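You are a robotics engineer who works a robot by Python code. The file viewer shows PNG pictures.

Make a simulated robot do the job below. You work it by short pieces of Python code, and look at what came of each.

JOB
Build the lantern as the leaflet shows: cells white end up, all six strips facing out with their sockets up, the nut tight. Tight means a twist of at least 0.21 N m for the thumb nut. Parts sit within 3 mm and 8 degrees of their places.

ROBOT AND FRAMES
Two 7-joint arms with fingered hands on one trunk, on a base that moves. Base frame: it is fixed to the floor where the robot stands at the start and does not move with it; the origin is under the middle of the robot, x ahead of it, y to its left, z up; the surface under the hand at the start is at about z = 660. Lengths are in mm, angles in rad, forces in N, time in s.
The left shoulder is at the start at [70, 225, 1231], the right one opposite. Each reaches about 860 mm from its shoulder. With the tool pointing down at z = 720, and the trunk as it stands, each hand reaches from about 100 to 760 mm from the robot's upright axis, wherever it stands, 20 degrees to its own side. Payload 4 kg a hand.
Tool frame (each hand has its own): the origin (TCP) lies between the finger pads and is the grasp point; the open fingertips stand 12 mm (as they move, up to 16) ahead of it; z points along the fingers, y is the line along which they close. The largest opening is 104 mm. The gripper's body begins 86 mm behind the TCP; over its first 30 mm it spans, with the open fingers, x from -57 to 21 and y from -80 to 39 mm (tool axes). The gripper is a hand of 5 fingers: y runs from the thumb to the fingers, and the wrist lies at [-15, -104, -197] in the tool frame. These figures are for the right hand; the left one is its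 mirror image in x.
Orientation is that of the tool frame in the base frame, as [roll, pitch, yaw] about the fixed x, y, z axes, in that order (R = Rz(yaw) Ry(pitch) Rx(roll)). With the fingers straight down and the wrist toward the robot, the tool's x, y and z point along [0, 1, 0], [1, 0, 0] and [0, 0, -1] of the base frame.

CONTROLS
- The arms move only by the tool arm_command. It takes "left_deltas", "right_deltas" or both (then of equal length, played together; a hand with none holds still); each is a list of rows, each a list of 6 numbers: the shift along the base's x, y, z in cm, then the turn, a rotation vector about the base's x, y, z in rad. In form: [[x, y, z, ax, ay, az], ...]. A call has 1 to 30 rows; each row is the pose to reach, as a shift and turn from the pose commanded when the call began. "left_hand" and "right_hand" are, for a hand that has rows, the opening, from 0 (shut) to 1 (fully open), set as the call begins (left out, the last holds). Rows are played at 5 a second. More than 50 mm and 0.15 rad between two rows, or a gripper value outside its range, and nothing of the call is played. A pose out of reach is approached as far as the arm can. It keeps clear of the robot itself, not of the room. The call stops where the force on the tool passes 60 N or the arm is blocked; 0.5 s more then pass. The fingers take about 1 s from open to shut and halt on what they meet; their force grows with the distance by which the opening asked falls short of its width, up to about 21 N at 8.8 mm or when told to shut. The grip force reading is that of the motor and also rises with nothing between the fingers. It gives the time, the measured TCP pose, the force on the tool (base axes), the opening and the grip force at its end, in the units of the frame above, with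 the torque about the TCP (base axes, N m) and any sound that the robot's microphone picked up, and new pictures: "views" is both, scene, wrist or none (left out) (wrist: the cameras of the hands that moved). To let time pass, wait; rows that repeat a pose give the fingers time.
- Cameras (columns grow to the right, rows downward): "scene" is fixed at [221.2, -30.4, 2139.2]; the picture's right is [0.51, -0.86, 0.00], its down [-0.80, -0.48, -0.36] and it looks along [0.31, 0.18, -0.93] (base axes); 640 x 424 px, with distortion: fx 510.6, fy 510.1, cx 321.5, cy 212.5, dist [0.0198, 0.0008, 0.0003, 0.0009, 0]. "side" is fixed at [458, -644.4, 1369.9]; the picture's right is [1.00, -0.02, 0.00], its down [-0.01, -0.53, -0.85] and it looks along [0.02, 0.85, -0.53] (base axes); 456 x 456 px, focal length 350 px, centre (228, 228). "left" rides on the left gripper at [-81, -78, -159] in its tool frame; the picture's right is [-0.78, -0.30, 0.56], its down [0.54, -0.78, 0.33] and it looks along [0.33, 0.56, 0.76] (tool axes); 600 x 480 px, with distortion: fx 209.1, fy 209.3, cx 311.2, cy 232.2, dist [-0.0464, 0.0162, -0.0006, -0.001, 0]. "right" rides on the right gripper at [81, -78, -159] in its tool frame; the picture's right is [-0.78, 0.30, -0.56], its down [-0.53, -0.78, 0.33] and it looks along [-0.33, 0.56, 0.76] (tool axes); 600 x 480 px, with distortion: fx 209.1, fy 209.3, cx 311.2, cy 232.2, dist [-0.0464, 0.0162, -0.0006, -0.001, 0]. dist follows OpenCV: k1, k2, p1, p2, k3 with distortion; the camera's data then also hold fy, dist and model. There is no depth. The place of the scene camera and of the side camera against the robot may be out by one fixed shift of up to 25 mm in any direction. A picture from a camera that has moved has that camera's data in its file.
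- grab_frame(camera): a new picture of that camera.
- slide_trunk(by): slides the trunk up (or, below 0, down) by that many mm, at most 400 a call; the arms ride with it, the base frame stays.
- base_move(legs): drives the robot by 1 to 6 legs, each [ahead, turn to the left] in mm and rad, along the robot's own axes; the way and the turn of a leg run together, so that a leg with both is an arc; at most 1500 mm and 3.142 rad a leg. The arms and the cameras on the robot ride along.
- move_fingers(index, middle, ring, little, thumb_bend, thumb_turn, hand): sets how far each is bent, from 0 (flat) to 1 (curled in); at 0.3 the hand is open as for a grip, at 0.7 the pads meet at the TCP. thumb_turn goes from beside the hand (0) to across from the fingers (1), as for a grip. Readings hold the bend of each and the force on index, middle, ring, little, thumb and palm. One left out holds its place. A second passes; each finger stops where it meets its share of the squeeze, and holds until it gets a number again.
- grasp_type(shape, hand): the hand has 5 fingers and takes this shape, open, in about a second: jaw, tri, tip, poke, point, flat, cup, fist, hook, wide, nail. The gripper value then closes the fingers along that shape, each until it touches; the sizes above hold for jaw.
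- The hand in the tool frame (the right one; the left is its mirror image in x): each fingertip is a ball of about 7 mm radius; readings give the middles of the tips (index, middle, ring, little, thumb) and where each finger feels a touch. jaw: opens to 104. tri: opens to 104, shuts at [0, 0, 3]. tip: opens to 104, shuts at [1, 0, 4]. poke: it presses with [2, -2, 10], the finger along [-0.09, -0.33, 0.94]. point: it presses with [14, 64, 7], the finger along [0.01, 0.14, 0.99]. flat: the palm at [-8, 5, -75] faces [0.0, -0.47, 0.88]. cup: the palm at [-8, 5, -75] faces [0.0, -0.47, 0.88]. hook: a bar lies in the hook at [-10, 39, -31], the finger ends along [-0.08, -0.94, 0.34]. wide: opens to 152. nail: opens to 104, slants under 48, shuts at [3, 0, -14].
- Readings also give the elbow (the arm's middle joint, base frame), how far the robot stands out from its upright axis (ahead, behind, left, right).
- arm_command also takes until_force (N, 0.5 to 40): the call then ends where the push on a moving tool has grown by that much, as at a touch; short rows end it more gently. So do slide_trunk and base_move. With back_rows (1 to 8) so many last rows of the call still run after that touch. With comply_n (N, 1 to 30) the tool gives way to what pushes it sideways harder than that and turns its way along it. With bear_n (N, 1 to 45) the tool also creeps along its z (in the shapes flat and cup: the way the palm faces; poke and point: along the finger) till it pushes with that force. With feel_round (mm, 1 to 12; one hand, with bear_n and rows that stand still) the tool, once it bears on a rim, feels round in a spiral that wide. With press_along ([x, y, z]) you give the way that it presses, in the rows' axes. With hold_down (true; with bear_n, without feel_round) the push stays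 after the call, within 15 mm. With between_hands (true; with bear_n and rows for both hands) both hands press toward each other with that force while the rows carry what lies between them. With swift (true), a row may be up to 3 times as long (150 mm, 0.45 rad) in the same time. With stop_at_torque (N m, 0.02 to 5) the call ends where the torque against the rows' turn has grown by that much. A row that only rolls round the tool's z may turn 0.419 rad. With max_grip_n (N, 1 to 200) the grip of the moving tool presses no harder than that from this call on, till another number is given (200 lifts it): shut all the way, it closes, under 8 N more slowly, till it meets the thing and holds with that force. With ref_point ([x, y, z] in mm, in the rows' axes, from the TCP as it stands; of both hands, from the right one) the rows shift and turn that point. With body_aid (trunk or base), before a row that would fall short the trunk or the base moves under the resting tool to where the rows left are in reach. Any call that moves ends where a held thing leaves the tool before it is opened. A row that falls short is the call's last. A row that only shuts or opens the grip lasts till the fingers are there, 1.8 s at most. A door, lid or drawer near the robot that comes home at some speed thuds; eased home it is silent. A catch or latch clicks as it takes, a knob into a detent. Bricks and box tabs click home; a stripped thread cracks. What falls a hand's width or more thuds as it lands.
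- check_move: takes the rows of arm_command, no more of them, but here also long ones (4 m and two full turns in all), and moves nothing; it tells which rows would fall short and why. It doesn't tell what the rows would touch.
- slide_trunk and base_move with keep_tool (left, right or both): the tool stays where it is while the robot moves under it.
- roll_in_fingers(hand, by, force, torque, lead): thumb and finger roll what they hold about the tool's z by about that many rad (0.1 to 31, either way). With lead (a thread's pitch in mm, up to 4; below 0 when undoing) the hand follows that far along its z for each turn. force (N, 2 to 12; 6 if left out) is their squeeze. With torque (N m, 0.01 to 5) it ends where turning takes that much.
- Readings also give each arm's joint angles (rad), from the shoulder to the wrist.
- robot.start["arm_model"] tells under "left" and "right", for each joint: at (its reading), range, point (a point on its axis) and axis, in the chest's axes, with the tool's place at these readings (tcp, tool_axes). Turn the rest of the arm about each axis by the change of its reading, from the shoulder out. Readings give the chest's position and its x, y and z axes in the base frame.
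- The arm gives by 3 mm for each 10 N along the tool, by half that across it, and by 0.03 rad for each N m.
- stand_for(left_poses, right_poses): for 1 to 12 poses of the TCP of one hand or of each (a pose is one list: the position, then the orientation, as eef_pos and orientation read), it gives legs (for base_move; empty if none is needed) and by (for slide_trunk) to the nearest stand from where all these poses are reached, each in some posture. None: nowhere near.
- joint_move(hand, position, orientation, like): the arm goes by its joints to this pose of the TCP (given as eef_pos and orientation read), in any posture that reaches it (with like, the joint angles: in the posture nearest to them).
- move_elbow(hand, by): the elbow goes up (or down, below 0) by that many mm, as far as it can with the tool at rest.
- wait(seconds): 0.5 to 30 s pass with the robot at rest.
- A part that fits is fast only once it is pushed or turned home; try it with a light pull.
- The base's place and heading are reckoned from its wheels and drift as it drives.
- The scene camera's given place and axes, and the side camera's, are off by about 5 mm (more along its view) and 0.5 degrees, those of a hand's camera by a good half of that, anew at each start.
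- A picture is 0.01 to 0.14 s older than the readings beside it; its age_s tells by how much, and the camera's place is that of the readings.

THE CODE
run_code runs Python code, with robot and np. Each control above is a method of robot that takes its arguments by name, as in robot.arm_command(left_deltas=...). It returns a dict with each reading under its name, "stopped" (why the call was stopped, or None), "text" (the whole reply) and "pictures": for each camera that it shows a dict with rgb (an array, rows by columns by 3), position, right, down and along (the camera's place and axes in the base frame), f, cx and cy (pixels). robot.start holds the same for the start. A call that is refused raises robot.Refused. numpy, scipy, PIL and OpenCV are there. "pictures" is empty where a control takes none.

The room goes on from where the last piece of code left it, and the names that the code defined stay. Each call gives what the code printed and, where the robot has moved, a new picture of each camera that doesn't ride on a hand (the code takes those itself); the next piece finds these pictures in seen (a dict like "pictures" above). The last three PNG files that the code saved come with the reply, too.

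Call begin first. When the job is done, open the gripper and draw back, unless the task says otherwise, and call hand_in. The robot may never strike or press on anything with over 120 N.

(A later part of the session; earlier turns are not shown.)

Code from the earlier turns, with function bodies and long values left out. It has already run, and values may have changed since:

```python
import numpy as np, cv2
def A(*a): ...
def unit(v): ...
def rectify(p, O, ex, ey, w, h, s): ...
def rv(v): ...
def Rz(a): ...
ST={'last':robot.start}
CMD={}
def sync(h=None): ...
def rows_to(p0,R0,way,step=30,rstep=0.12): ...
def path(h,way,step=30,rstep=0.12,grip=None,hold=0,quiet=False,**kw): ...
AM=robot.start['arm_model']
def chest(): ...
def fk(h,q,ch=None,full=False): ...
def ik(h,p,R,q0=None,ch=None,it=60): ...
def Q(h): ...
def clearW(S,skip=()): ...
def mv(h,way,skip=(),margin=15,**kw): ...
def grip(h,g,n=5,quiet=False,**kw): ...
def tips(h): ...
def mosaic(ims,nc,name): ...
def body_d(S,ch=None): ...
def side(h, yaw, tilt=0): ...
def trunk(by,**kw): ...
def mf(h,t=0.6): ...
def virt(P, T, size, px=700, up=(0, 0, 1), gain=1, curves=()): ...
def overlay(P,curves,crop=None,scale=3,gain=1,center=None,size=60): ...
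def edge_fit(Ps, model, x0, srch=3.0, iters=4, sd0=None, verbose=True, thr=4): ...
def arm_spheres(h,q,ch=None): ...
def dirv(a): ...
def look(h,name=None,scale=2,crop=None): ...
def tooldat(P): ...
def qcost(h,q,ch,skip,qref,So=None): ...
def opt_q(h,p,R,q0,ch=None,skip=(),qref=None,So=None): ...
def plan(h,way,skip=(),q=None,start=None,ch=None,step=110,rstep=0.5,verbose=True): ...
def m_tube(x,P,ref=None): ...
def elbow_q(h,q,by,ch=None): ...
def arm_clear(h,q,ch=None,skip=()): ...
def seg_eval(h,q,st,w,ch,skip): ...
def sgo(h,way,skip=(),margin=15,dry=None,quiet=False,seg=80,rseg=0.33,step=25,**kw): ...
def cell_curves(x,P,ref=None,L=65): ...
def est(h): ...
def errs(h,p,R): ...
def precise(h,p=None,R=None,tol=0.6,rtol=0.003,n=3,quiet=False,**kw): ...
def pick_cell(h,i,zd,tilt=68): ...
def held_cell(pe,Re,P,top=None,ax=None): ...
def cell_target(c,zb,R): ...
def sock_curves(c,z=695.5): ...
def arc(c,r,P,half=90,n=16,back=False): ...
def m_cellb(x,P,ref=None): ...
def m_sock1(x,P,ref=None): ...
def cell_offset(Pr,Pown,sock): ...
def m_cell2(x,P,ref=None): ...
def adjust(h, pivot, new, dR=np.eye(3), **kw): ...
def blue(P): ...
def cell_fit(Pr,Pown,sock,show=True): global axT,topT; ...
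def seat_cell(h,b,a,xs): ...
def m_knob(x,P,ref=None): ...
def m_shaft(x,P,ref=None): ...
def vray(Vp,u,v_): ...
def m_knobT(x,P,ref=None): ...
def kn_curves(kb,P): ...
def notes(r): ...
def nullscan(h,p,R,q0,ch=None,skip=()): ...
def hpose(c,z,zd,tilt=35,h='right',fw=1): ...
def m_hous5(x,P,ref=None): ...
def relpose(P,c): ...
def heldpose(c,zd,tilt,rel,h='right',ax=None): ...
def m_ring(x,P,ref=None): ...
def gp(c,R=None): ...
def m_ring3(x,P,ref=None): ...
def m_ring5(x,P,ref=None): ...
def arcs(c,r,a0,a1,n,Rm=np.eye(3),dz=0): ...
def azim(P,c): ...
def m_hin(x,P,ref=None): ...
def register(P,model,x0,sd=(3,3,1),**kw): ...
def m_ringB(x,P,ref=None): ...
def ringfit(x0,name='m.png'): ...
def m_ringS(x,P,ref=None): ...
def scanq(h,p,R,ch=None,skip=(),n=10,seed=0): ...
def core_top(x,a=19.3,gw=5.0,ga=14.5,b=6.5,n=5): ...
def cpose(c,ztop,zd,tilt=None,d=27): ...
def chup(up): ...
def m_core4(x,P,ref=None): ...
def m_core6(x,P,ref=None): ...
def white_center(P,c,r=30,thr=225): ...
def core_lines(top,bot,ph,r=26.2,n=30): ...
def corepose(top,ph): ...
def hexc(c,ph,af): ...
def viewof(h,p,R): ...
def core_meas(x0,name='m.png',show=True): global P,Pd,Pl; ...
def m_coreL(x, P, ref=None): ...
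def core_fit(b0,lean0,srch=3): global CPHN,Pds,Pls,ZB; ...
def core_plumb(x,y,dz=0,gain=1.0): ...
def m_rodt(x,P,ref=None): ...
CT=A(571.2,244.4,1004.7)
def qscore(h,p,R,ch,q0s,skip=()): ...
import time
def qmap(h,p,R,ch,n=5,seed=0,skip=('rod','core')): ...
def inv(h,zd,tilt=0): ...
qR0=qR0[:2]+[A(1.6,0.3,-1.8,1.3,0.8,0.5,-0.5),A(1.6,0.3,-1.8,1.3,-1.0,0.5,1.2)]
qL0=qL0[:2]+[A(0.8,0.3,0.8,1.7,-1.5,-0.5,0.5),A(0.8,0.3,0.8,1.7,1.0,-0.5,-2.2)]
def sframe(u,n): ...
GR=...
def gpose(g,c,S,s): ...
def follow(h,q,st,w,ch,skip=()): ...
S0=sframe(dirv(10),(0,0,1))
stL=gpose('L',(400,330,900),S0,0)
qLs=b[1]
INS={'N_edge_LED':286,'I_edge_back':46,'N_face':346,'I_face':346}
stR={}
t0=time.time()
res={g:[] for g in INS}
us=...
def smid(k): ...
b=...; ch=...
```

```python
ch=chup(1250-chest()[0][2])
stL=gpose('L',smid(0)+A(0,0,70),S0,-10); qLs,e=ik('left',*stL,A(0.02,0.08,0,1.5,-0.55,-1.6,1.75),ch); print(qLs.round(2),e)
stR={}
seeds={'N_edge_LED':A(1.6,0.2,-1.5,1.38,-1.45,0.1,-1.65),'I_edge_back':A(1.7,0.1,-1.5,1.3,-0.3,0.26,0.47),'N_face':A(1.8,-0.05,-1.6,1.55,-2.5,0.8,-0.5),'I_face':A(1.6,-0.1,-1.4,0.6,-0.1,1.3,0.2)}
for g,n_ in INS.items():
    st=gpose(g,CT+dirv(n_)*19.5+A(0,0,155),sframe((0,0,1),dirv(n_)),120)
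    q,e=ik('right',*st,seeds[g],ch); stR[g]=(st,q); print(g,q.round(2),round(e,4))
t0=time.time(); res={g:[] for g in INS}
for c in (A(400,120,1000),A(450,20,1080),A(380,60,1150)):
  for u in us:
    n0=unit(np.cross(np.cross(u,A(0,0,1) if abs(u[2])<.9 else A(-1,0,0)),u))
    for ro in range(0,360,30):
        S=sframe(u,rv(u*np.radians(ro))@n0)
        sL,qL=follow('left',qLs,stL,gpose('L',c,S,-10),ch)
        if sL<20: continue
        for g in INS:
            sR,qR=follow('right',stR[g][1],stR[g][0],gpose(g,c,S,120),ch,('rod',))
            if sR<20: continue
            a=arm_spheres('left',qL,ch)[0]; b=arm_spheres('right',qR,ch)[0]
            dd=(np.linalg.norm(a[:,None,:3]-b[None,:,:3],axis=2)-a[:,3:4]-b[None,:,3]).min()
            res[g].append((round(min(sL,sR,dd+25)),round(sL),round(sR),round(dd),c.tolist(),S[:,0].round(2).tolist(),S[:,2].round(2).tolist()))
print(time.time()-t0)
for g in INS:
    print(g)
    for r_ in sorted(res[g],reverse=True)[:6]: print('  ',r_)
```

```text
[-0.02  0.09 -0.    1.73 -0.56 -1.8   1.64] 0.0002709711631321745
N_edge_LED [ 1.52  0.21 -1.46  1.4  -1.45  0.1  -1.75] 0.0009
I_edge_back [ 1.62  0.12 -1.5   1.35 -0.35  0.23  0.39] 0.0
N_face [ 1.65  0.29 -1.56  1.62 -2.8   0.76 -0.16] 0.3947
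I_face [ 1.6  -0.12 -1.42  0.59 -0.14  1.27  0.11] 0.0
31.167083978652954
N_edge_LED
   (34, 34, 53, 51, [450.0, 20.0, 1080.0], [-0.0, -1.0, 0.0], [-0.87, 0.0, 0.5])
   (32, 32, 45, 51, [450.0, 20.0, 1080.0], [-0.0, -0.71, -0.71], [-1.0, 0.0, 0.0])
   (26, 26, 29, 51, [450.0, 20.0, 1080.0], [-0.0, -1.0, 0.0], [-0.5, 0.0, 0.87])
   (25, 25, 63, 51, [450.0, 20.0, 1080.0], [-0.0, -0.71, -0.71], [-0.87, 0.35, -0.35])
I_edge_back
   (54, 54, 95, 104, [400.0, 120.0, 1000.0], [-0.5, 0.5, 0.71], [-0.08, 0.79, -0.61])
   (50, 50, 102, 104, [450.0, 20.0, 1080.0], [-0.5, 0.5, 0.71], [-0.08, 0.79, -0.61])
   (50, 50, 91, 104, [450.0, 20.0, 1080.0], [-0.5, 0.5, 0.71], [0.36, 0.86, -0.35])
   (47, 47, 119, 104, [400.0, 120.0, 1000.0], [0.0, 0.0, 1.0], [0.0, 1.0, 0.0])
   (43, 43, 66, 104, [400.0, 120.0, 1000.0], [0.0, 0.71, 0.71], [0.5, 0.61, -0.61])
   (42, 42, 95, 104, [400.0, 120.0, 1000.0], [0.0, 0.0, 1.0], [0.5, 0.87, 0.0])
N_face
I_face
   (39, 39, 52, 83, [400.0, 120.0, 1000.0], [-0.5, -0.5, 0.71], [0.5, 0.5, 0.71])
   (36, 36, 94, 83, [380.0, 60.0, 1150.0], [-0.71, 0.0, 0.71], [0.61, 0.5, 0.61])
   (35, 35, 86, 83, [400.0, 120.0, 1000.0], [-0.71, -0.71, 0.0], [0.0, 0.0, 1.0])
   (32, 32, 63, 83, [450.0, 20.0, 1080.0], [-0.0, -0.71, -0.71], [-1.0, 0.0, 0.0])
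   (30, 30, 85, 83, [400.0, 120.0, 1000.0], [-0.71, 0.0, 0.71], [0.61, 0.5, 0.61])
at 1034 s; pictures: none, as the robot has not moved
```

```python
h='right'
way=[(A(520,60,1020),side(h,95,55)),(A(500,-20,1050),side(h,100,30))]
sgo(h,way,dry=(Q(h),CMD[h],None)); sgo(h,way)
trunk(1250-chest()[0][2]); sync('left'); sync('right')
h='left'
way=[(A(470,370,930),side(h,-45,45)),(A(420,360,830),side(h,-20,70)),gpose('L',smid(0)+A(0,0,70),S0,0)]
d=(Q(h),CMD[h],None)
for w in way: d=sgo(h,[w],dry=d[:3])
```

```text
dry [ 500.  -20. 1050.] (61.5, 'core') 0.0 elbow moves [] [ 1.28  0.9  -1.74  1.95 -2.48  0.14 -1.29] elbow [ 281. -470. 1231.] arm/body 199 258
R t=1039 p [501.5, -21.2, 1048.2] F [0.4, -0.2, 0.1] T [0.02, -0.01, 0.03] gap 73.9 grip 0.0 ff [0.0, 0.0, 0.0, 0.1, 0.0, 0.1]  
  q [ 1.283  0.897 -1.749  1.941 -2.47   0.129 -1.306] elbow [281.8, -472.6, 1230.6] out [581.0, 270.0, 502.0, 540.0] chest z 1297.8 clear (np.float64(186.9950427477375), 'bottle')
trunk [-0.7, 0.0, 1252.3] None
dry [470. 370. 930.] (70.7, 'lwall') 0.0 elbow moves [] [-0.19  0.19  0.52  2.14  0.59 -1.12  0.71] elbow [ 26. 297. 933.] arm/body 104 102
dry [420. 360. 830.] (110.6, 'core') 0 elbow moves [10] [-0.23  0.04  0.2   2.13 -0.33 -1.31  1.17] elbow [ 12. 241. 927.] arm/body 192 50
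dry [398. 358. 747.] (43.9, 'core') 0 elbow moves [10] [ 0.01  0.04  0.05  1.69 -0.61 -1.76  1.6 ] elbow [ 92. 239. 923.] arm/body 95 50
at 1041 s; pictures: scene, side
```

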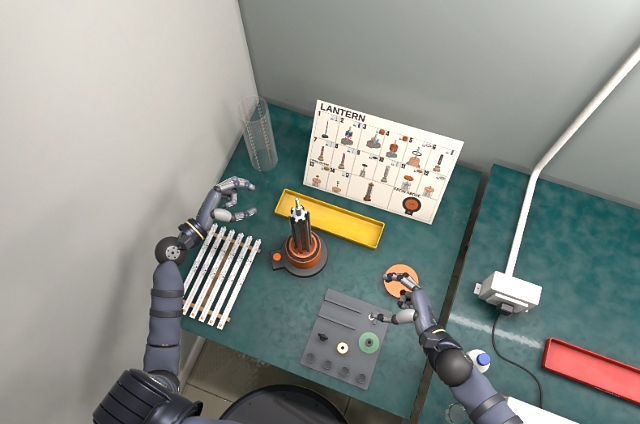

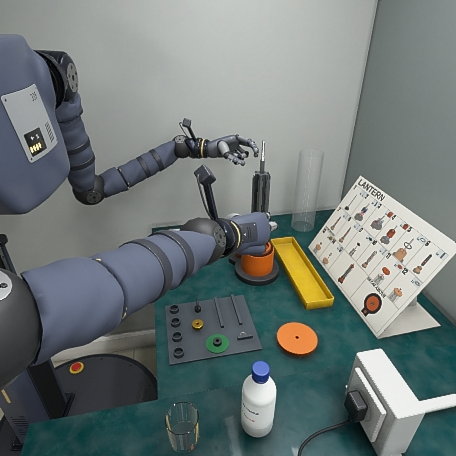

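```python
h='left'
sgo(h,way[:2]); Pa=look('left')
sgo(h,way[2:]); Pb=look('left','left.png',2)
def rackview(P,s0,s1,w0,w1,z=674,sc=5,gain=1,k=0):
    o=A(*smid(k)[:2],z)+dirv(10)*s0+dirv(100)*w1
    im=np.ascontiguousarray(rectify(P,o,dirv(10),-dirv(100),s1-s0,w1-w0,sc))
    if gain!=1: im=np.clip(255*(im/255.)**(1/gain),0,255).astype(np.uint8)
    for s in range(int(np.ceil(s0/20))*20,int(s1),20):
        cv2.putText(im,str(s),(int((s-s0)*sc)+2,12),0,0.4,(255,255,0),1); cv2.line(im,(int((s-s0)*sc),0),(int((s-s0)*sc),10),(255,255,0))
    for w in range(int(np.ceil(w0/20))*20,int(w1),20):
        cv2.putText(im,str(w),(12,int((w1-w)*sc)+4),0,0.4,(255,255,0),1); cv2.line(im,(0,int((w1-w)*sc)),(10,int((w1-w)*sc)),(255,255,0))
    return im
mosaic([rackview(Pa,-160,160,-40,170,sc=4.4)],1,'m.png'); mosaic([rackview(Pb,-160,160,-40,170,sc=4.4)],1,'m2.png')
```

```text
L t=1046 p [419.2, 359.8, 827.4] F [-0.2, 0.2, 0.0] T [-0.01, 0.0, 0.01] gap 40.2 grip 0.0 ff [0.0, 0.1, 0.0, 0.0, 0.1, 0.1]  
  q [-0.264  0.201  0.103  2.135 -0.284 -1.367  1.332] elbow [5.4, 296.1, 934.2] out [579.0, 270.0, 429.0, 542.0] chest z 1249.8 clear (np.float64(111.59841374777878), 'core')
L t=1048 p [396.9, 359.7, 744.1] F [-0.7, 0.4, 0.1] T [0.03, -0.01, 0.01] gap 40.2 grip 0.0 ff [0.1, 0.0, 0.0, 0.0, 0.0, 0.1]  
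  q [ 0.003  0.159 -0.063  1.7   -0.487 -1.824  1.709] elbow [90.2, 273.2, 923.3] out [579.0, 270.0, 422.0, 541.0] chest z 1249.7 clear (np.float64(45.50645341235061), 'core')
at 1048 s; pictures: scene, side, left.png, m.png, m2.png
```

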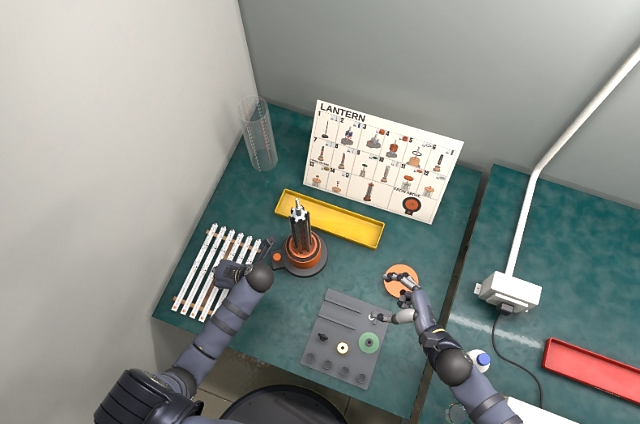

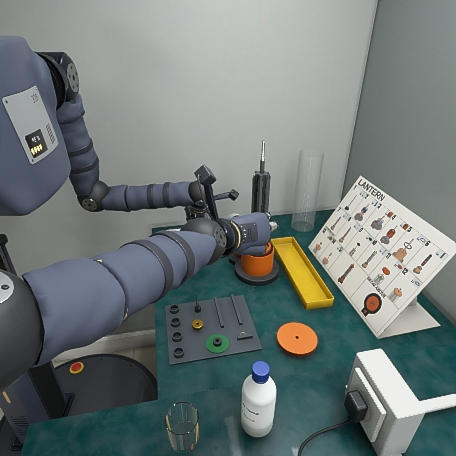

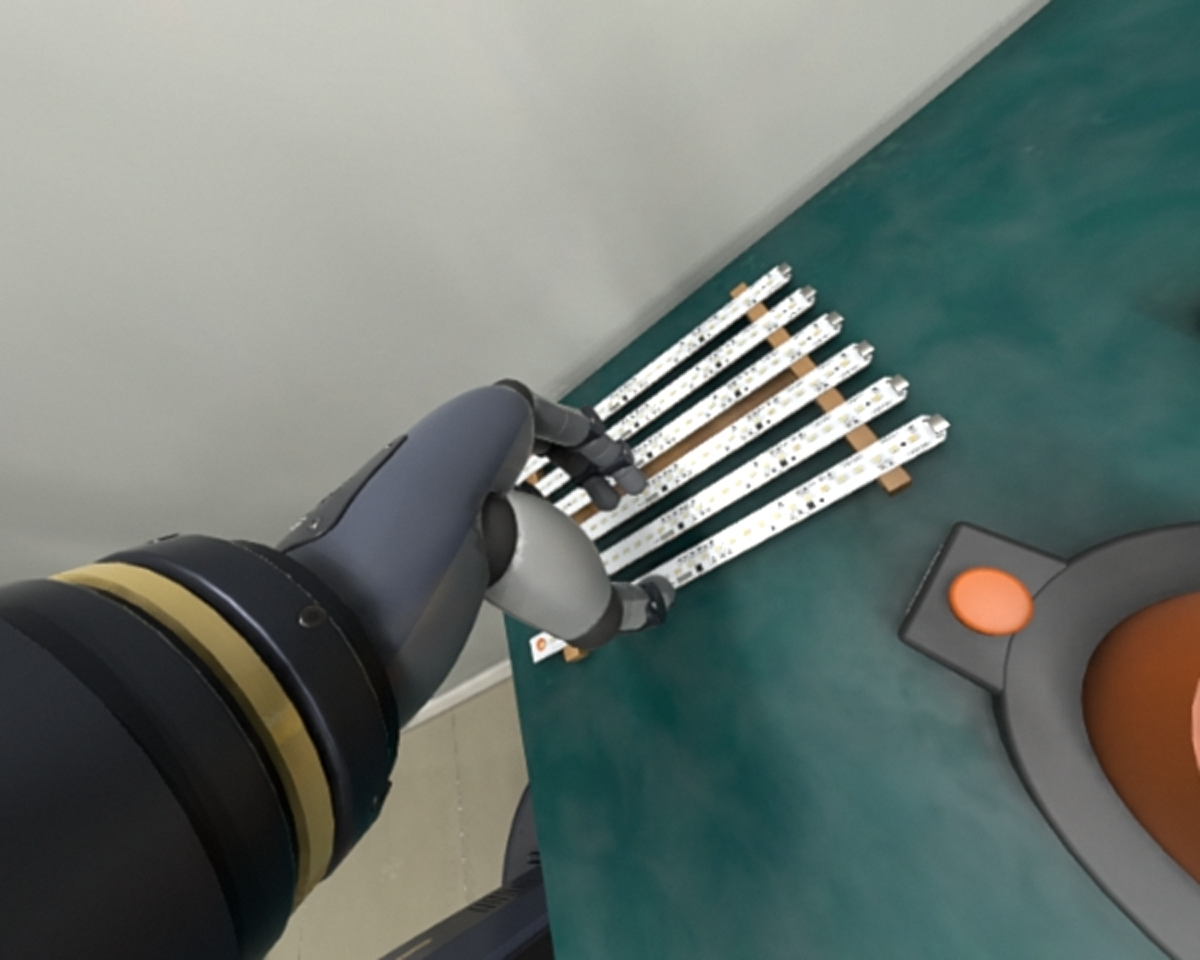

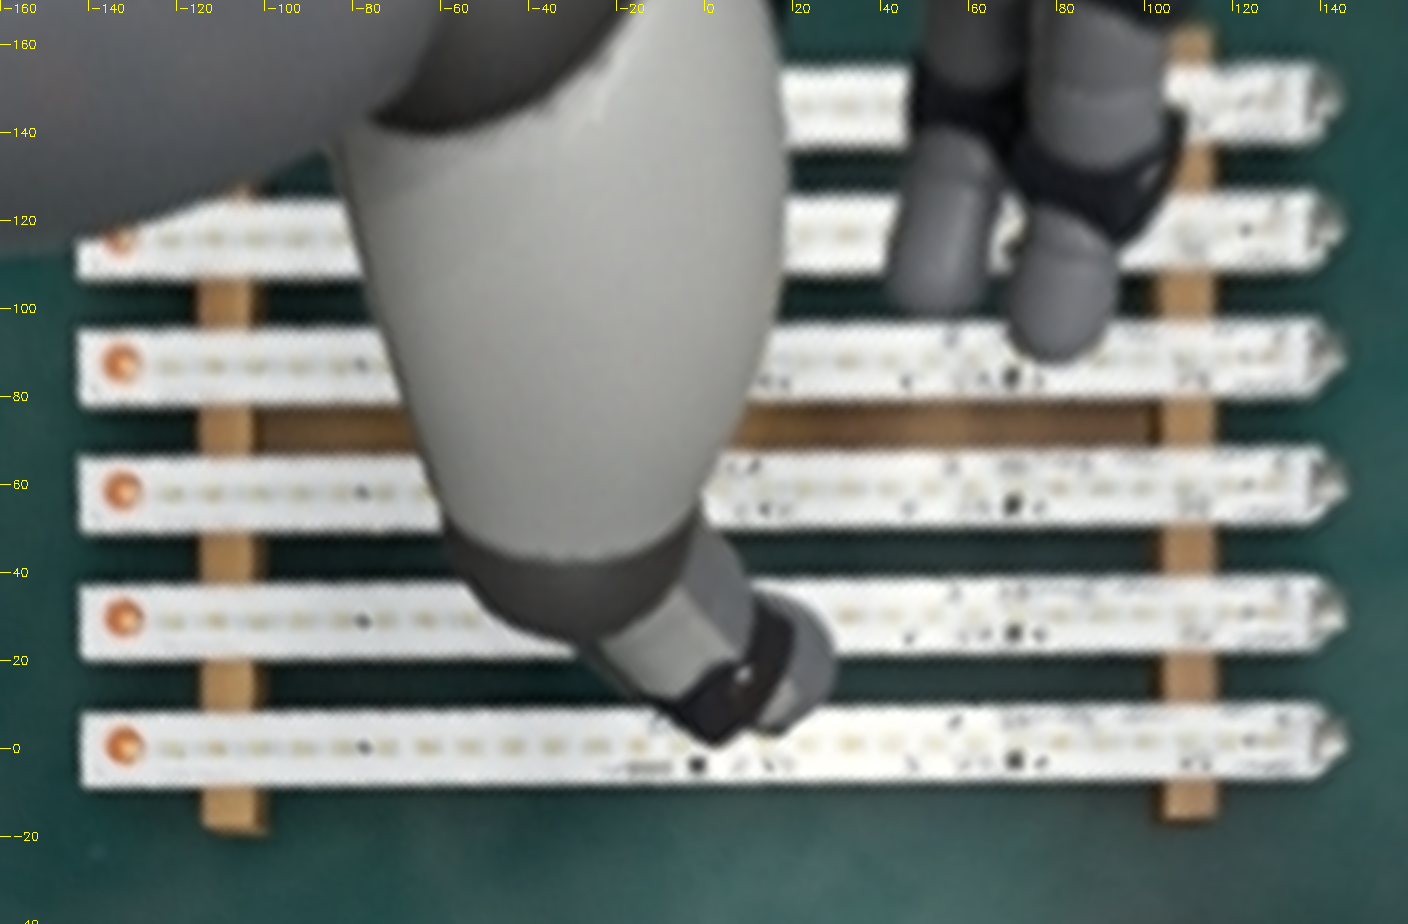

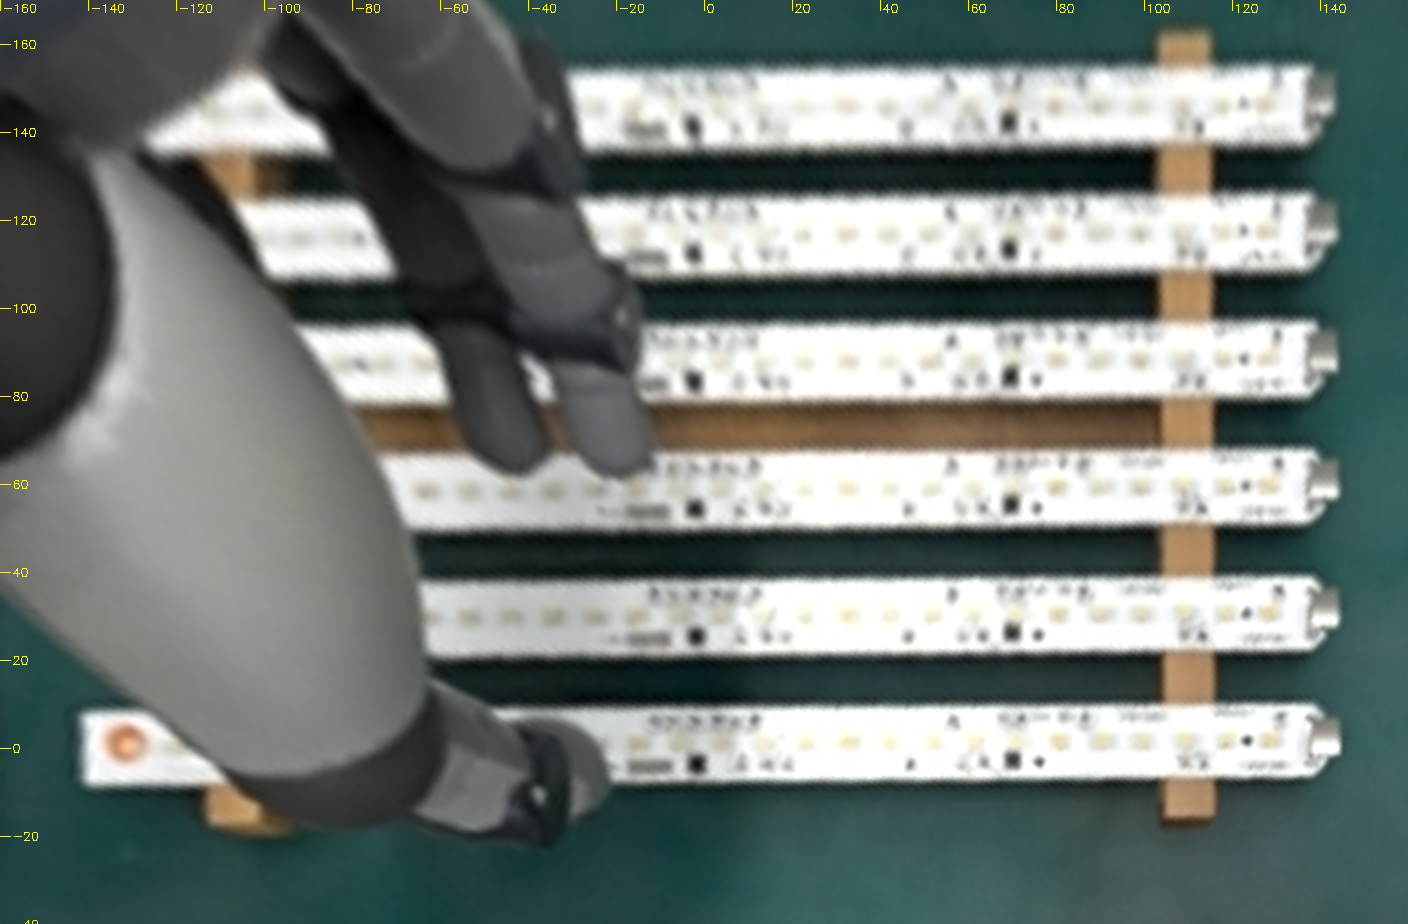

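```python
SA=10.55; SU=dirv(SA); SW=dirv(SA+90)
def m_strip_flat(x,P,ref=None):
    # x: lateral offset, angle, z, half width  (about SM0)
    u=dirv(SA+x[1]); w=dirv(SA+x[1]+90); c=A(SM0[0],SM0[1],x[2])+SW*x[0]
    return [c+np.linspace(a,b,n)[:,None]*u+sg*x[3]*w-A(0,0,dz) for sg,dz in ((1,0),(-1,0.8)) for a,b,n in ((18,95,16),(118,134,4),(-140,-124,4))]
SM0=smid(0)
for Pv in ([Pa,Pb],):
    xs=edge_fit([dict(p,nomask=1) for p in Pv],m_strip_flat,(0.6,0,674,8.5),sd0=(3,2,3,0.5),srch=2)
h='left'
grip(h,0.21,n=4,max_grip_n=6); T=tips(h); print(T)
SM=A(*(SM0+SW*xs[0])[:2],673.2); print(SM)
```

```text
fit [  0.27  -0.09 675.98   8.27] n 96 med px 0.02
L t=1049 p [397.2, 359.3, 744.1] F [0.6, 0.0, -0.3] T [0.01, 0.01, 0.02] gap 20.5 grip 0.0 ff [0.0, 0.0, 0.1, 0.0, 0.0, 0.0]  
[[ -8.   16.9   4.3]
 [  9.1  17.4   3.9]
 [ 25.   -7.5 -55.3]
 [ 35.8  -8.  -62. ]
 [  0.2 -19.    2.7]]
[398.45  358.268 673.2  ]
at 1049 s; pictures: scene, side
```

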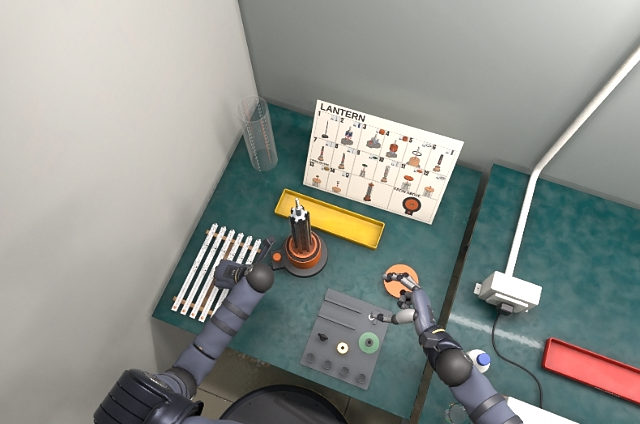

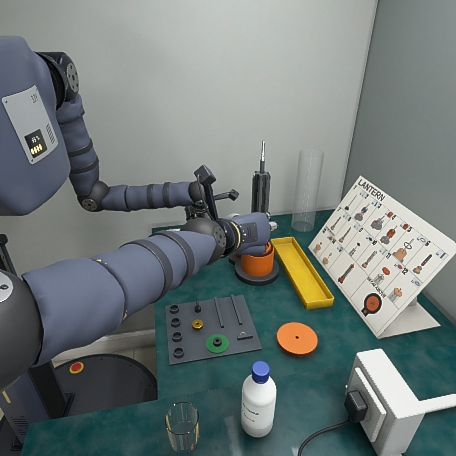

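```python
h='left'
SS=sframe(SU,(0,0,1)); RL=SS@GR['L']
def lp(w,zc,s=0,c=None):
    c=SM if c is None else c
    return (A(c[0],c[1],zc+3.5)+SW*w+SU*s,RL)      # zc: height of the ball centres
sgo(h,[lp(14,700)],margin=10)
precise(h,*lp(14,692),margin=5)
Pc=look('left')
xs=edge_fit([dict(p,nomask=1) for p in (Pa,Pb,Pc)],m_strip_flat,(0.3,0,675,8.4),sd0=(3,2,3,0.5),srch=2)
r=mv(h,[lp(14,678)],margin=2,until_force=1.2,step=0.7); 
pe,Re=est(h); print(r['stopped'],pe,mf(h),r.get('left_touch'),ST['last']['left_finger forces'])
Pt=look('left')
mosaic([virt(Pt,pe-A(0,0,5),90,800)['rgb']],1,'m.png')
p0,R0=CMD[h]; path(h,[(p0+A(0,0,8),R0)],quiet=True)
```

```text
L t=1050 p [397.0, 372.0, 701.9] F [0.3, -0.1, 0.1] T [-0.02, 0.04, 0.03] gap 21.5 grip 0.1 ff [0.0, 0.0, 0.0, 0.1, 0.0, 0.0]  
  q [ 0.005  0.168 -0.054  1.557 -0.464 -1.698  1.773] elbow [91.4, 281.3, 921.6] out [579.0, 270.0, 427.0, 541.0] chest z 1249.4 clear (np.float64(24.884124462666023), 'table')
precise left 2 [395.9 372.  695.5] err [-0.23  0.74 -0.65] [ 0.12  0.04 -0.41]
fit [ -0.93  -0.1  680.4    8.01] n 141 med px 0.21
L t=1056 p [396.8, 373.0, 685.4] F [0.0, 0.7, 0.6] T [0.0, 0.02, 0.01] gap 21.7 grip 0.0 ff [0.0, 0.0, 0.0, 0.0, 0.3, 0.0] STOP: stopped in row 16 (left hand): the force on the tool changed by as much as was asked; the commanded pose now lies on the row's line, as far along as the tool got 
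stopped in row 16 (left hand): the force on the tool changed by as much as was asked; the commanded pose now lies on the row's line, as far along as the tool got [395.909 373.253 685.785] [-0.17  0.26  0.45] [None, None, None, None, [0.7, -21.6, 12.7]] [0.0, 0.2, 0.1, 0.0, 0.0, 0.0]
at 1058 s; pictures: scene, side, m.png
```

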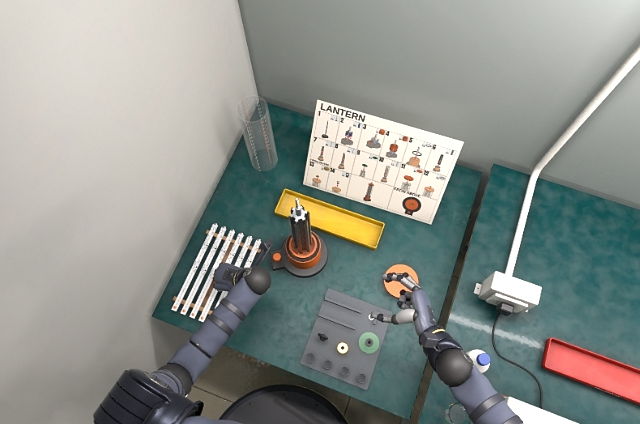

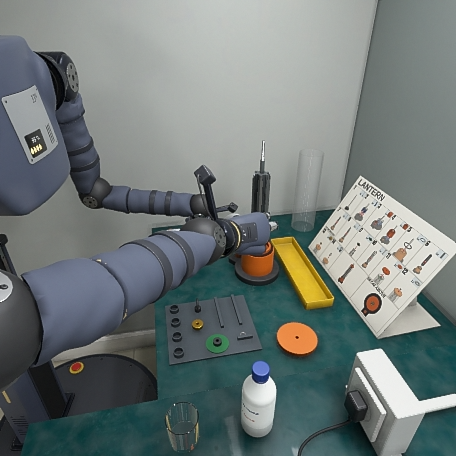

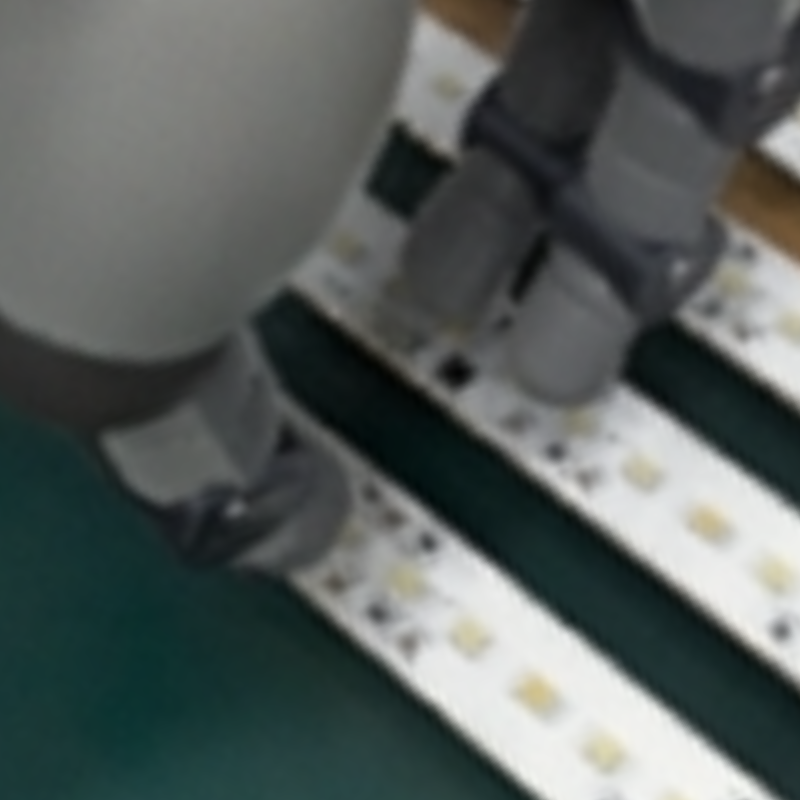

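```python
h='left'; ZS=672.8
SM=A(*(SM0+SW*0.6)[:2],ZS)
precise(h,*lp(-2.7,ZS+14),margin=2)
r=mv(h,[lp(-2.7,ZS+5.3)],margin=0,until_force=1.2,step=1.5,hold=1); print(r['stopped'],est(h)[0])
P1=look('left')
p0,R0=CMD[h]
r=path(h,[(p0-SW*10.5,R0)],step=1.5,hold=1,until_force=2); print(r['stopped'])
P2=look('left')
mosaic([rackview(p,-160,160,-35,50,z=673.5,sc=4.4) for p in (P1,P2)],1,'m.png')
```

```text
precise left 2 [398.9 355.9 690.3] err [ 0.17 -0.62  0.08] [0.13 0.02 0.07]
L t=1062 p [401.4, 355.9, 679.7] F [-0.2, -0.9, 0.5] T [0.03, 0.01, -0.01] gap 21.7 grip 0.0 ff [0.0, 0.3, 0.1, 0.0, 0.0, 0.0]  
None [400.194 355.974 680.387]
L t=1064 p [401.3, 344.7, 679.1] F [0.4, 0.2, -0.2] T [-0.01, 0.0, 0.01] gap 21.7 grip 0.0 ff [0.0, 0.0, 0.0, 0.0, 0.0, 0.0]  
None
at 1064 s; pictures: scene, side, m.png
```

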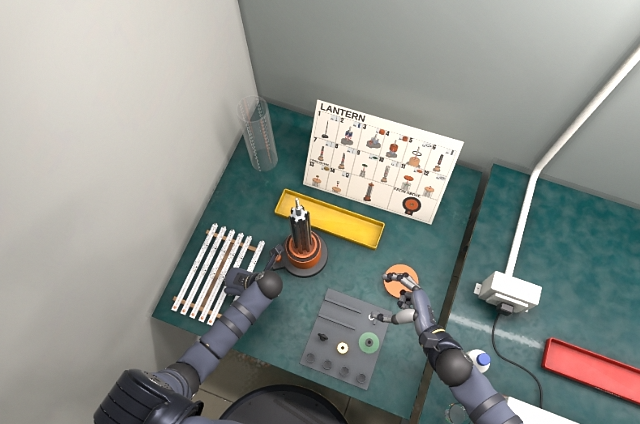

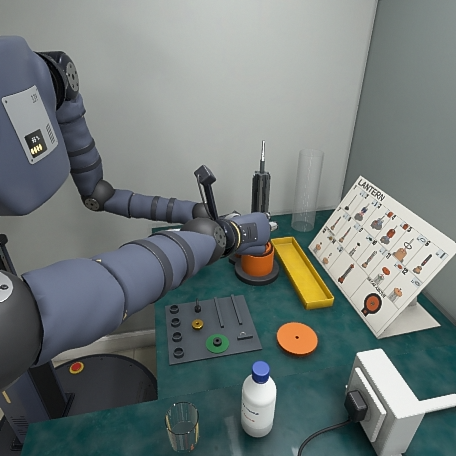

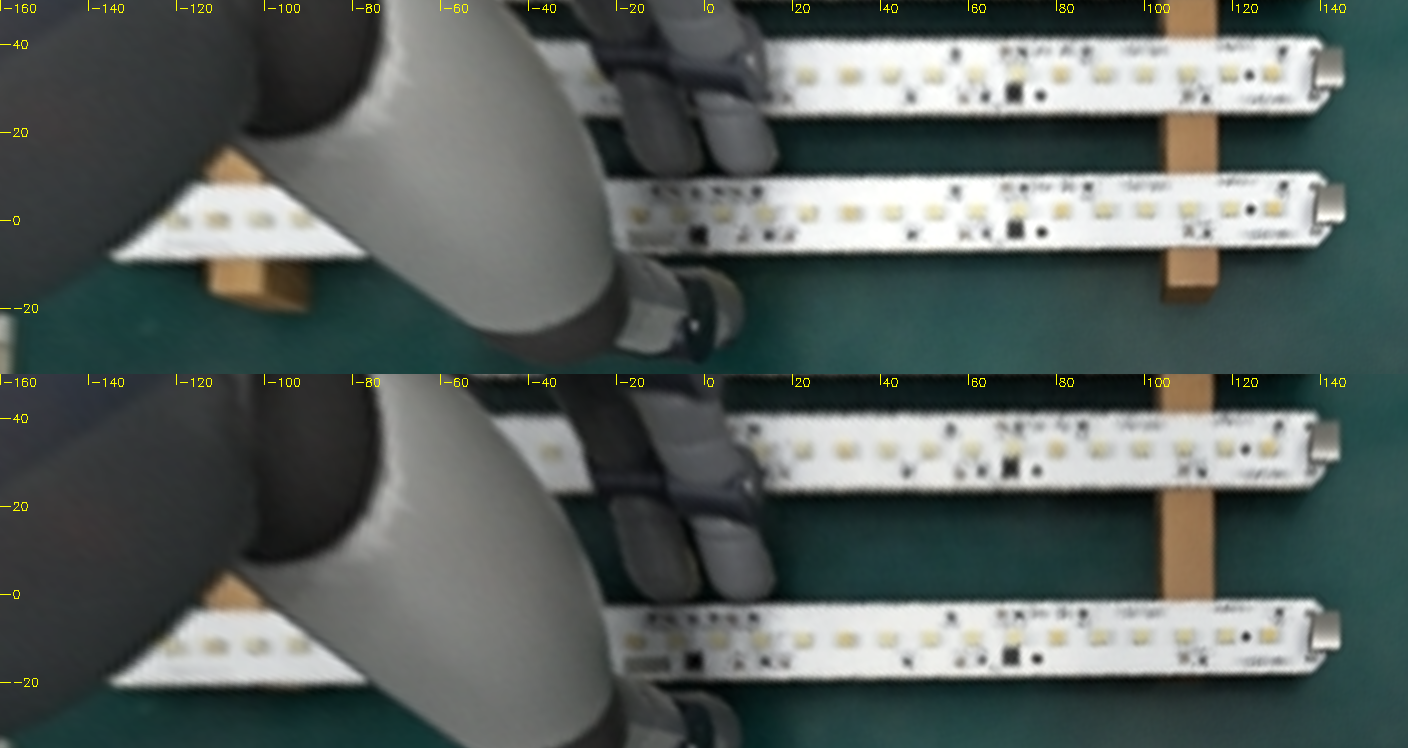

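```python
h='left'
p0,R0=CMD[h]; pe,Re=est(h); print(pe)
dz=(ZS+3.1)-pe[2]
r=path(h,[(p0+SW*3,R0),(p0+SW*3+A(0,0,dz),R0)],step=1.2,hold=2,until_force=1.5); print(r['stopped'],est(h)[0])
grip(h,0.0,n=6,max_grip_n=6); print(tips(h)[[0,1,4]],ST['last'].get('left_touch'))
P1=look('left')
mosaic([rackview(P1,-160,160,-40,50,z=673.5,sc=4.4)],1,'m.png')
```

```text
[401.401 344.751 679.877]
L t=1066 p [401.0, 348.0, 676.8] F [0.3, -0.2, 0.1] T [-0.02, 0.0, -0.02] gap 21.7 grip 0.0 ff [0.0, 0.0, 0.1, 0.0, 0.1, 0.1]  
None [400.674 348.38  676.517]
L t=1068 p [401.1, 348.0, 676.9] F [-0.7, 0.2, 0.6] T [0.03, 0.0, -0.02] gap 12.0 grip 5.9 ff [2.6, 2.8, 0.0, 0.0, 5.4, 0.0]  
[[ -7.5  12.9   3.8]
 [  8.3  12.6   4.3]
 [  0.3 -13.6   3.4]] [[-8.2, 8.4, 4.3], [8.4, 8.3, 3.9], None, None, [-0.2, -8.2, 3.7]]
at 1068 s; pictures: scene, side, m.png
```

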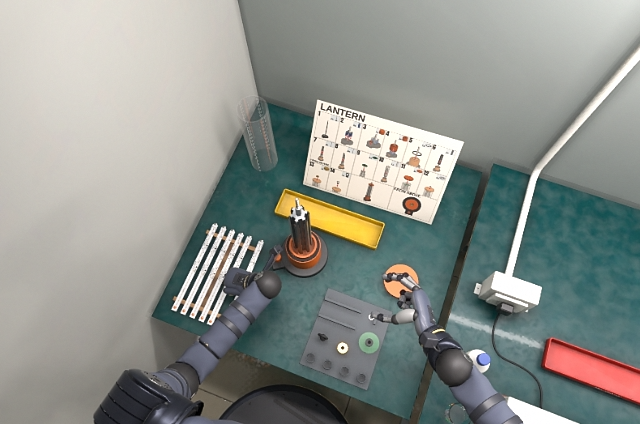

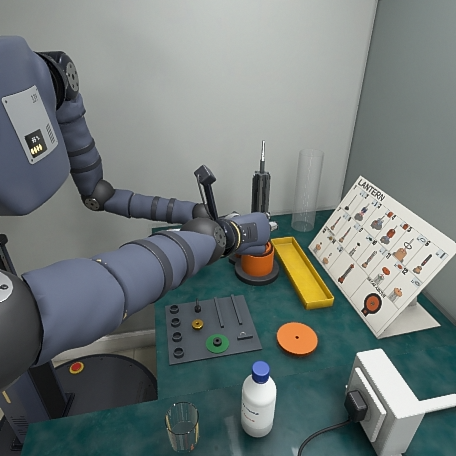

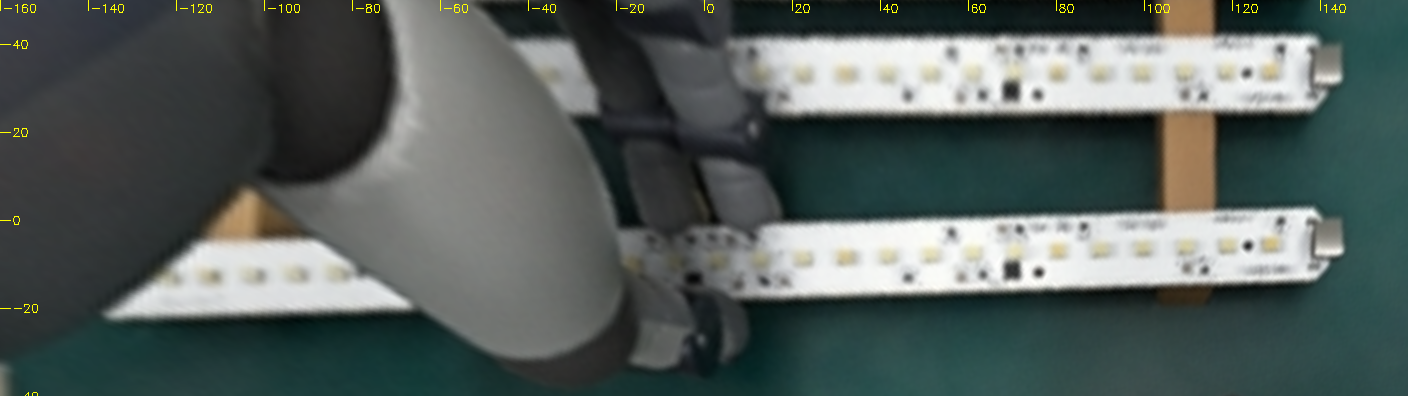

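```python
h='left'
sync(h); p0,R0=CMD[h]
r=path(h,[(p0+A(0,0,30),R0)],step=4,hold=3); print(mf(h),tips(h)[[0,1,4]],ST['last'].get('left_touch'))
P1=look('left'); Pd=look('side'); Ps=look('scene')
pe,Re=P1['pose']
HW=8.3
def strip_pts(c,S,spans=((-141,138,30),),off=0.0):
    return [A(c)+np.linspace(a,b,n)[:,None]*S[:,0]+sg*HW*S[:,1]+off*S[:,2] for sg in (1,-1) for a,b,n in spans]
Sx=Re@GR['L'].T; cx=pe+Re[:,2]*3.9
mosaic([overlay(P1,strip_pts(cx,Sx),crop=(180,130,600,400),scale=3)],1,'m.png')
```

```text
L t=1070 p [401.4, 347.5, 706.5] F [0.1, 0.4, 0.0] T [-0.01, 0.01, -0.03] gap 12.0 grip 6.2 ff [2.6, 2.8, 0.0, 0.0, 5.3, 0.0]  
[ 0.13 -0.11  0.04] [[ -7.5  12.9   3.8]
 [  8.3  12.6   4.3]
 [  0.3 -13.6   3.4]] [[-7.6, 7.8, 3.9], [8.4, 7.6, 4.2], None, None, [-0.3, -7.6, 3.7]]
at 1071 s; pictures: scene, side, m.png
```

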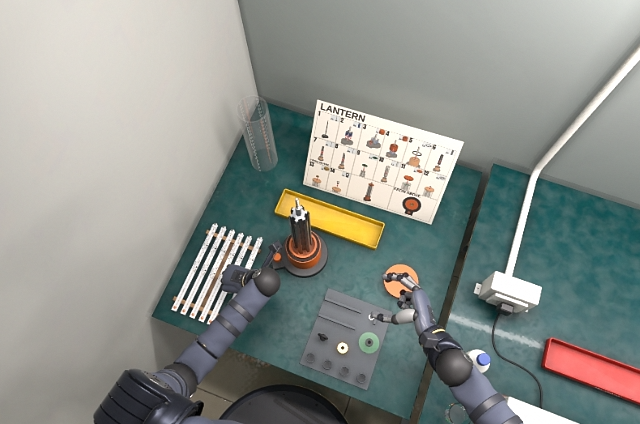

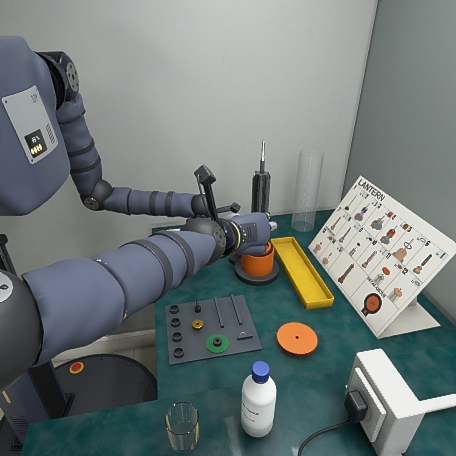

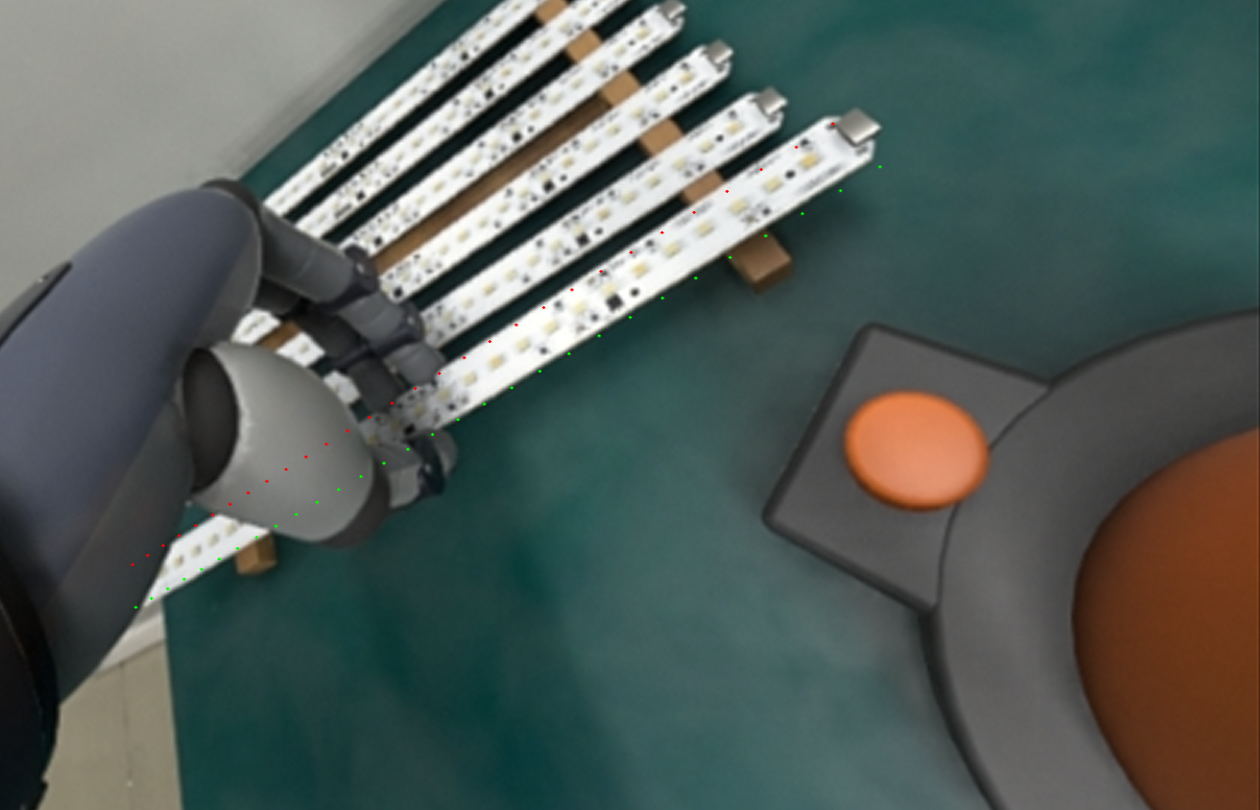

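```python
def strip_clear(h,g,s,way,start=None,skip=(),ch=None):
    st=start or CMD[h]; best=(1e9,'')
    for pp,RR in rows_to(*st,way,15,0.06):
        S=RR@GR[g].T; c=pp+RR[:,2]*3.7-S[:,0]*s
        Sp=np.c_[c+np.linspace(-137,137,15)[:,None]*S[:,0],np.full(15,9.)]
        m=clearW(Sp,skip); best=min(best,(round(float(m[0]),1),m[1]),(round(float(body_d(Sp,ch)),1),'body'))
    return best
def Sv(az,e): # socket direction az, elevation e, LED side up/back
    u=dirv(az)*np.cos(np.radians(e))+A(0,0,np.sin(np.radians(e))); n=-dirv(az)*np.sin(np.radians(e))+A(0,0,np.cos(np.radians(e)))
    return sframe(u,n)
HOC=A(400,110,1000)
wayL=[gpose('L',(385,335,750),Sv(0,0),0),gpose('L',(370,270,830),Sv(-45,20),0),gpose('L',(385,190,920),Sv(-75,55),0),gpose('L',HOC,Sv(-85,90),0)]
d=(Q('left'),CMD['left'],None)
for w in wayL: d=sgo('left',[w],dry=d[:3])
print(strip_clear('left','L',0,wayL))
SHO=Sv(-85,90)
pR,RR_=gpose('I_edge_back',HOC,SHO,122)
Rpd=RR_@Rz(90) if (RR_@Rz(90))[2,1]>0 else RR_@Rz(-90)
wayR=[(A(470,-60,1100),side('right',100,15)),(A(440,-60,1120),Rpd),(pR-RR_[:,2]*110,RR_)]
d=(Q('right'),CMD['right'],None)
for w in wayR+[(pR,RR_)]: d=sgo('right',[w],dry=d[:3])
dho=d
for n_ in (46,346):
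    print('slot',n_); d=dho
    Sn=sframe((0,0,1),dirv(n_)); c=CT+dirv(n_)*19.5
    for w in [(pR-RR_[:,2]*50+A(40,0,60),RR_),gpose('I_edge_back',A(500,150,1250),sframe((0,0,1),dirv(60)),122),gpose('I_edge_back',c+A(0,0,245),Sn,122),gpose('I_edge_back',c+A(0,0,145),Sn,122),gpose('I_edge_back',c+A(0,0,-70),Sn,122)]:
        d=sgo('right',[w],dry=d[:3],skip=('rod',))
```

```text
dry [385. 335. 754.] (40.5, 'core') 0 elbow moves [-4] [-0.08  0.11 -0.08  1.82 -0.55 -1.76  1.56] elbow [ 62. 260. 921.] arm/body 127 69
dry [369. 271. 833.] (67.6, 'lwall') 0 elbow moves [] [-0.48  0.41 -0.1   2.33 -0.16 -1.22  1.3 ] elbow [-53. 356. 972.] arm/body 68 105
dry [384. 193. 922.] (73.6, 'lwall') 0 elbow moves [-15, -15, -7] [-0.53  0.37  0.22  2.29  1.03 -0.83  0.51] elbow [-67. 347. 975.] arm/body 74 147
dry [ 400.  113. 1000.] (72.5, 'lwall') 0 elbow moves [] [-0.38  0.27  0.1   2.13  1.68 -0.79  0.26] elbow [-30. 314. 948.] arm/body 113 115
(25.8, 'housing')
dry [ 470.  -60. 1100.] (151.5, 'bottle') 0.0 elbow moves [] [ 1.52  1.11 -1.9   2.1  -2.25 -0.11 -1.28] elbow [ 233. -512. 1235.] arm/body 199 260
dry [ 440.  -60. 1120.] (64.9, 'bottle') 0.0 elbow moves [25] [ 1.07  0.85 -1.61  1.64 -2.58 -1.27 -2.38] elbow [ 273. -460. 1138.] arm/body 68 246
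dry [ 410.   -3. 1122.] (66.9, 'bottle') 0.589 elbow moves [25, 10] [ 1.77  0.52 -1.98  1.39 -2.8  -1.55 -2.94] elbow [ 362. -372. 1301.] arm/body 291 263
dry [ 400.  107. 1122.] (163.1, 'rod') 0.586 elbow moves [] [ 1.78  0.26 -1.96  1.35 -2.8  -1.33 -2.94] elbow [ 388. -292. 1311.] arm/body 271 242
slot 46
dry [ 445.   57. 1182.] (222.9, 'core') 0.532 elbow moves [] [ 1.79  0.34 -1.91  1.2  -2.8  -1.55 -2.94] elbow [ 381. -318. 1311.] arm/body 334 252
dry [ 498.  147. 1372.] (280.3, 'core') 0.412 elbow moves [] [ 2.09  0.43 -1.77  1.6  -2.8  -0.56 -2.94] elbow [ 339. -346. 1399.] arm/body 417 242
dry [ 582.  256. 1372.] (298.6, 'lwall') 0.102 elbow moves [] [ 2.04  0.06 -1.78  1.22 -2.8  -0.34 -2.94] elbow [ 366. -225. 1397.] arm/body 392 198
dry [ 582.  256. 1272.] (252.1, 'core') 0.204 elbow moves [] [ 1.97  0.04 -1.85  1.26 -2.8  -0.3  -2.94] elbow [ 377. -220. 1372.] arm/body 332 203
dry [ 582.  256. 1057.] (88.1, 'core') 0.465 elbow moves [] [ 1.72 -0.14 -2.05  1.01 -2.8  -0.4  -2.94] elbow [ 392. -160. 1288.] arm/body 181 203
slot 346
dry [ 445.   57. 1182.] (222.9, 'core') 0.532 elbow moves [] [ 1.79  0.34 -1.91  1.2  -2.8  -1.55 -2.94] elbow [ 381. -318. 1311.] arm/body 334 252
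dry [ 498.  147. 1372.] (280.3, 'core') 0.412 elbow moves [] [ 2.09  0.43 -1.77  1.6  -2.8  -0.56 -2.94] elbow [ 339. -346. 1399.] arm/body 417 242
dry [ 587.  241. 1372.] (264.2, 'arm') 0.095 elbow moves [-8, 24] [ 2.27 -0.29 -1.86  1.33 -2.49  1.04 -2.86] elbow [ 311. -112. 1446.] arm/body 329 144
dry [ 587.  241. 1272.] (205.2, 'core') 0.0 elbow moves [9] [ 2.14 -0.34 -1.98  1.42 -2.68  1.14 -2.66] elbow [ 332.  -97. 1406.] arm/body 287 149
dry [ 587.  241. 1057.] (49.7, 'core') 0.292 elbow moves [] [ 1.69 -0.34 -2.04  1.36 -2.8   1.28 -2.73] elbow [ 374.  -98. 1276.] arm/body 172 184
at 1071 s; pictures: none, as the robot has not moved
```

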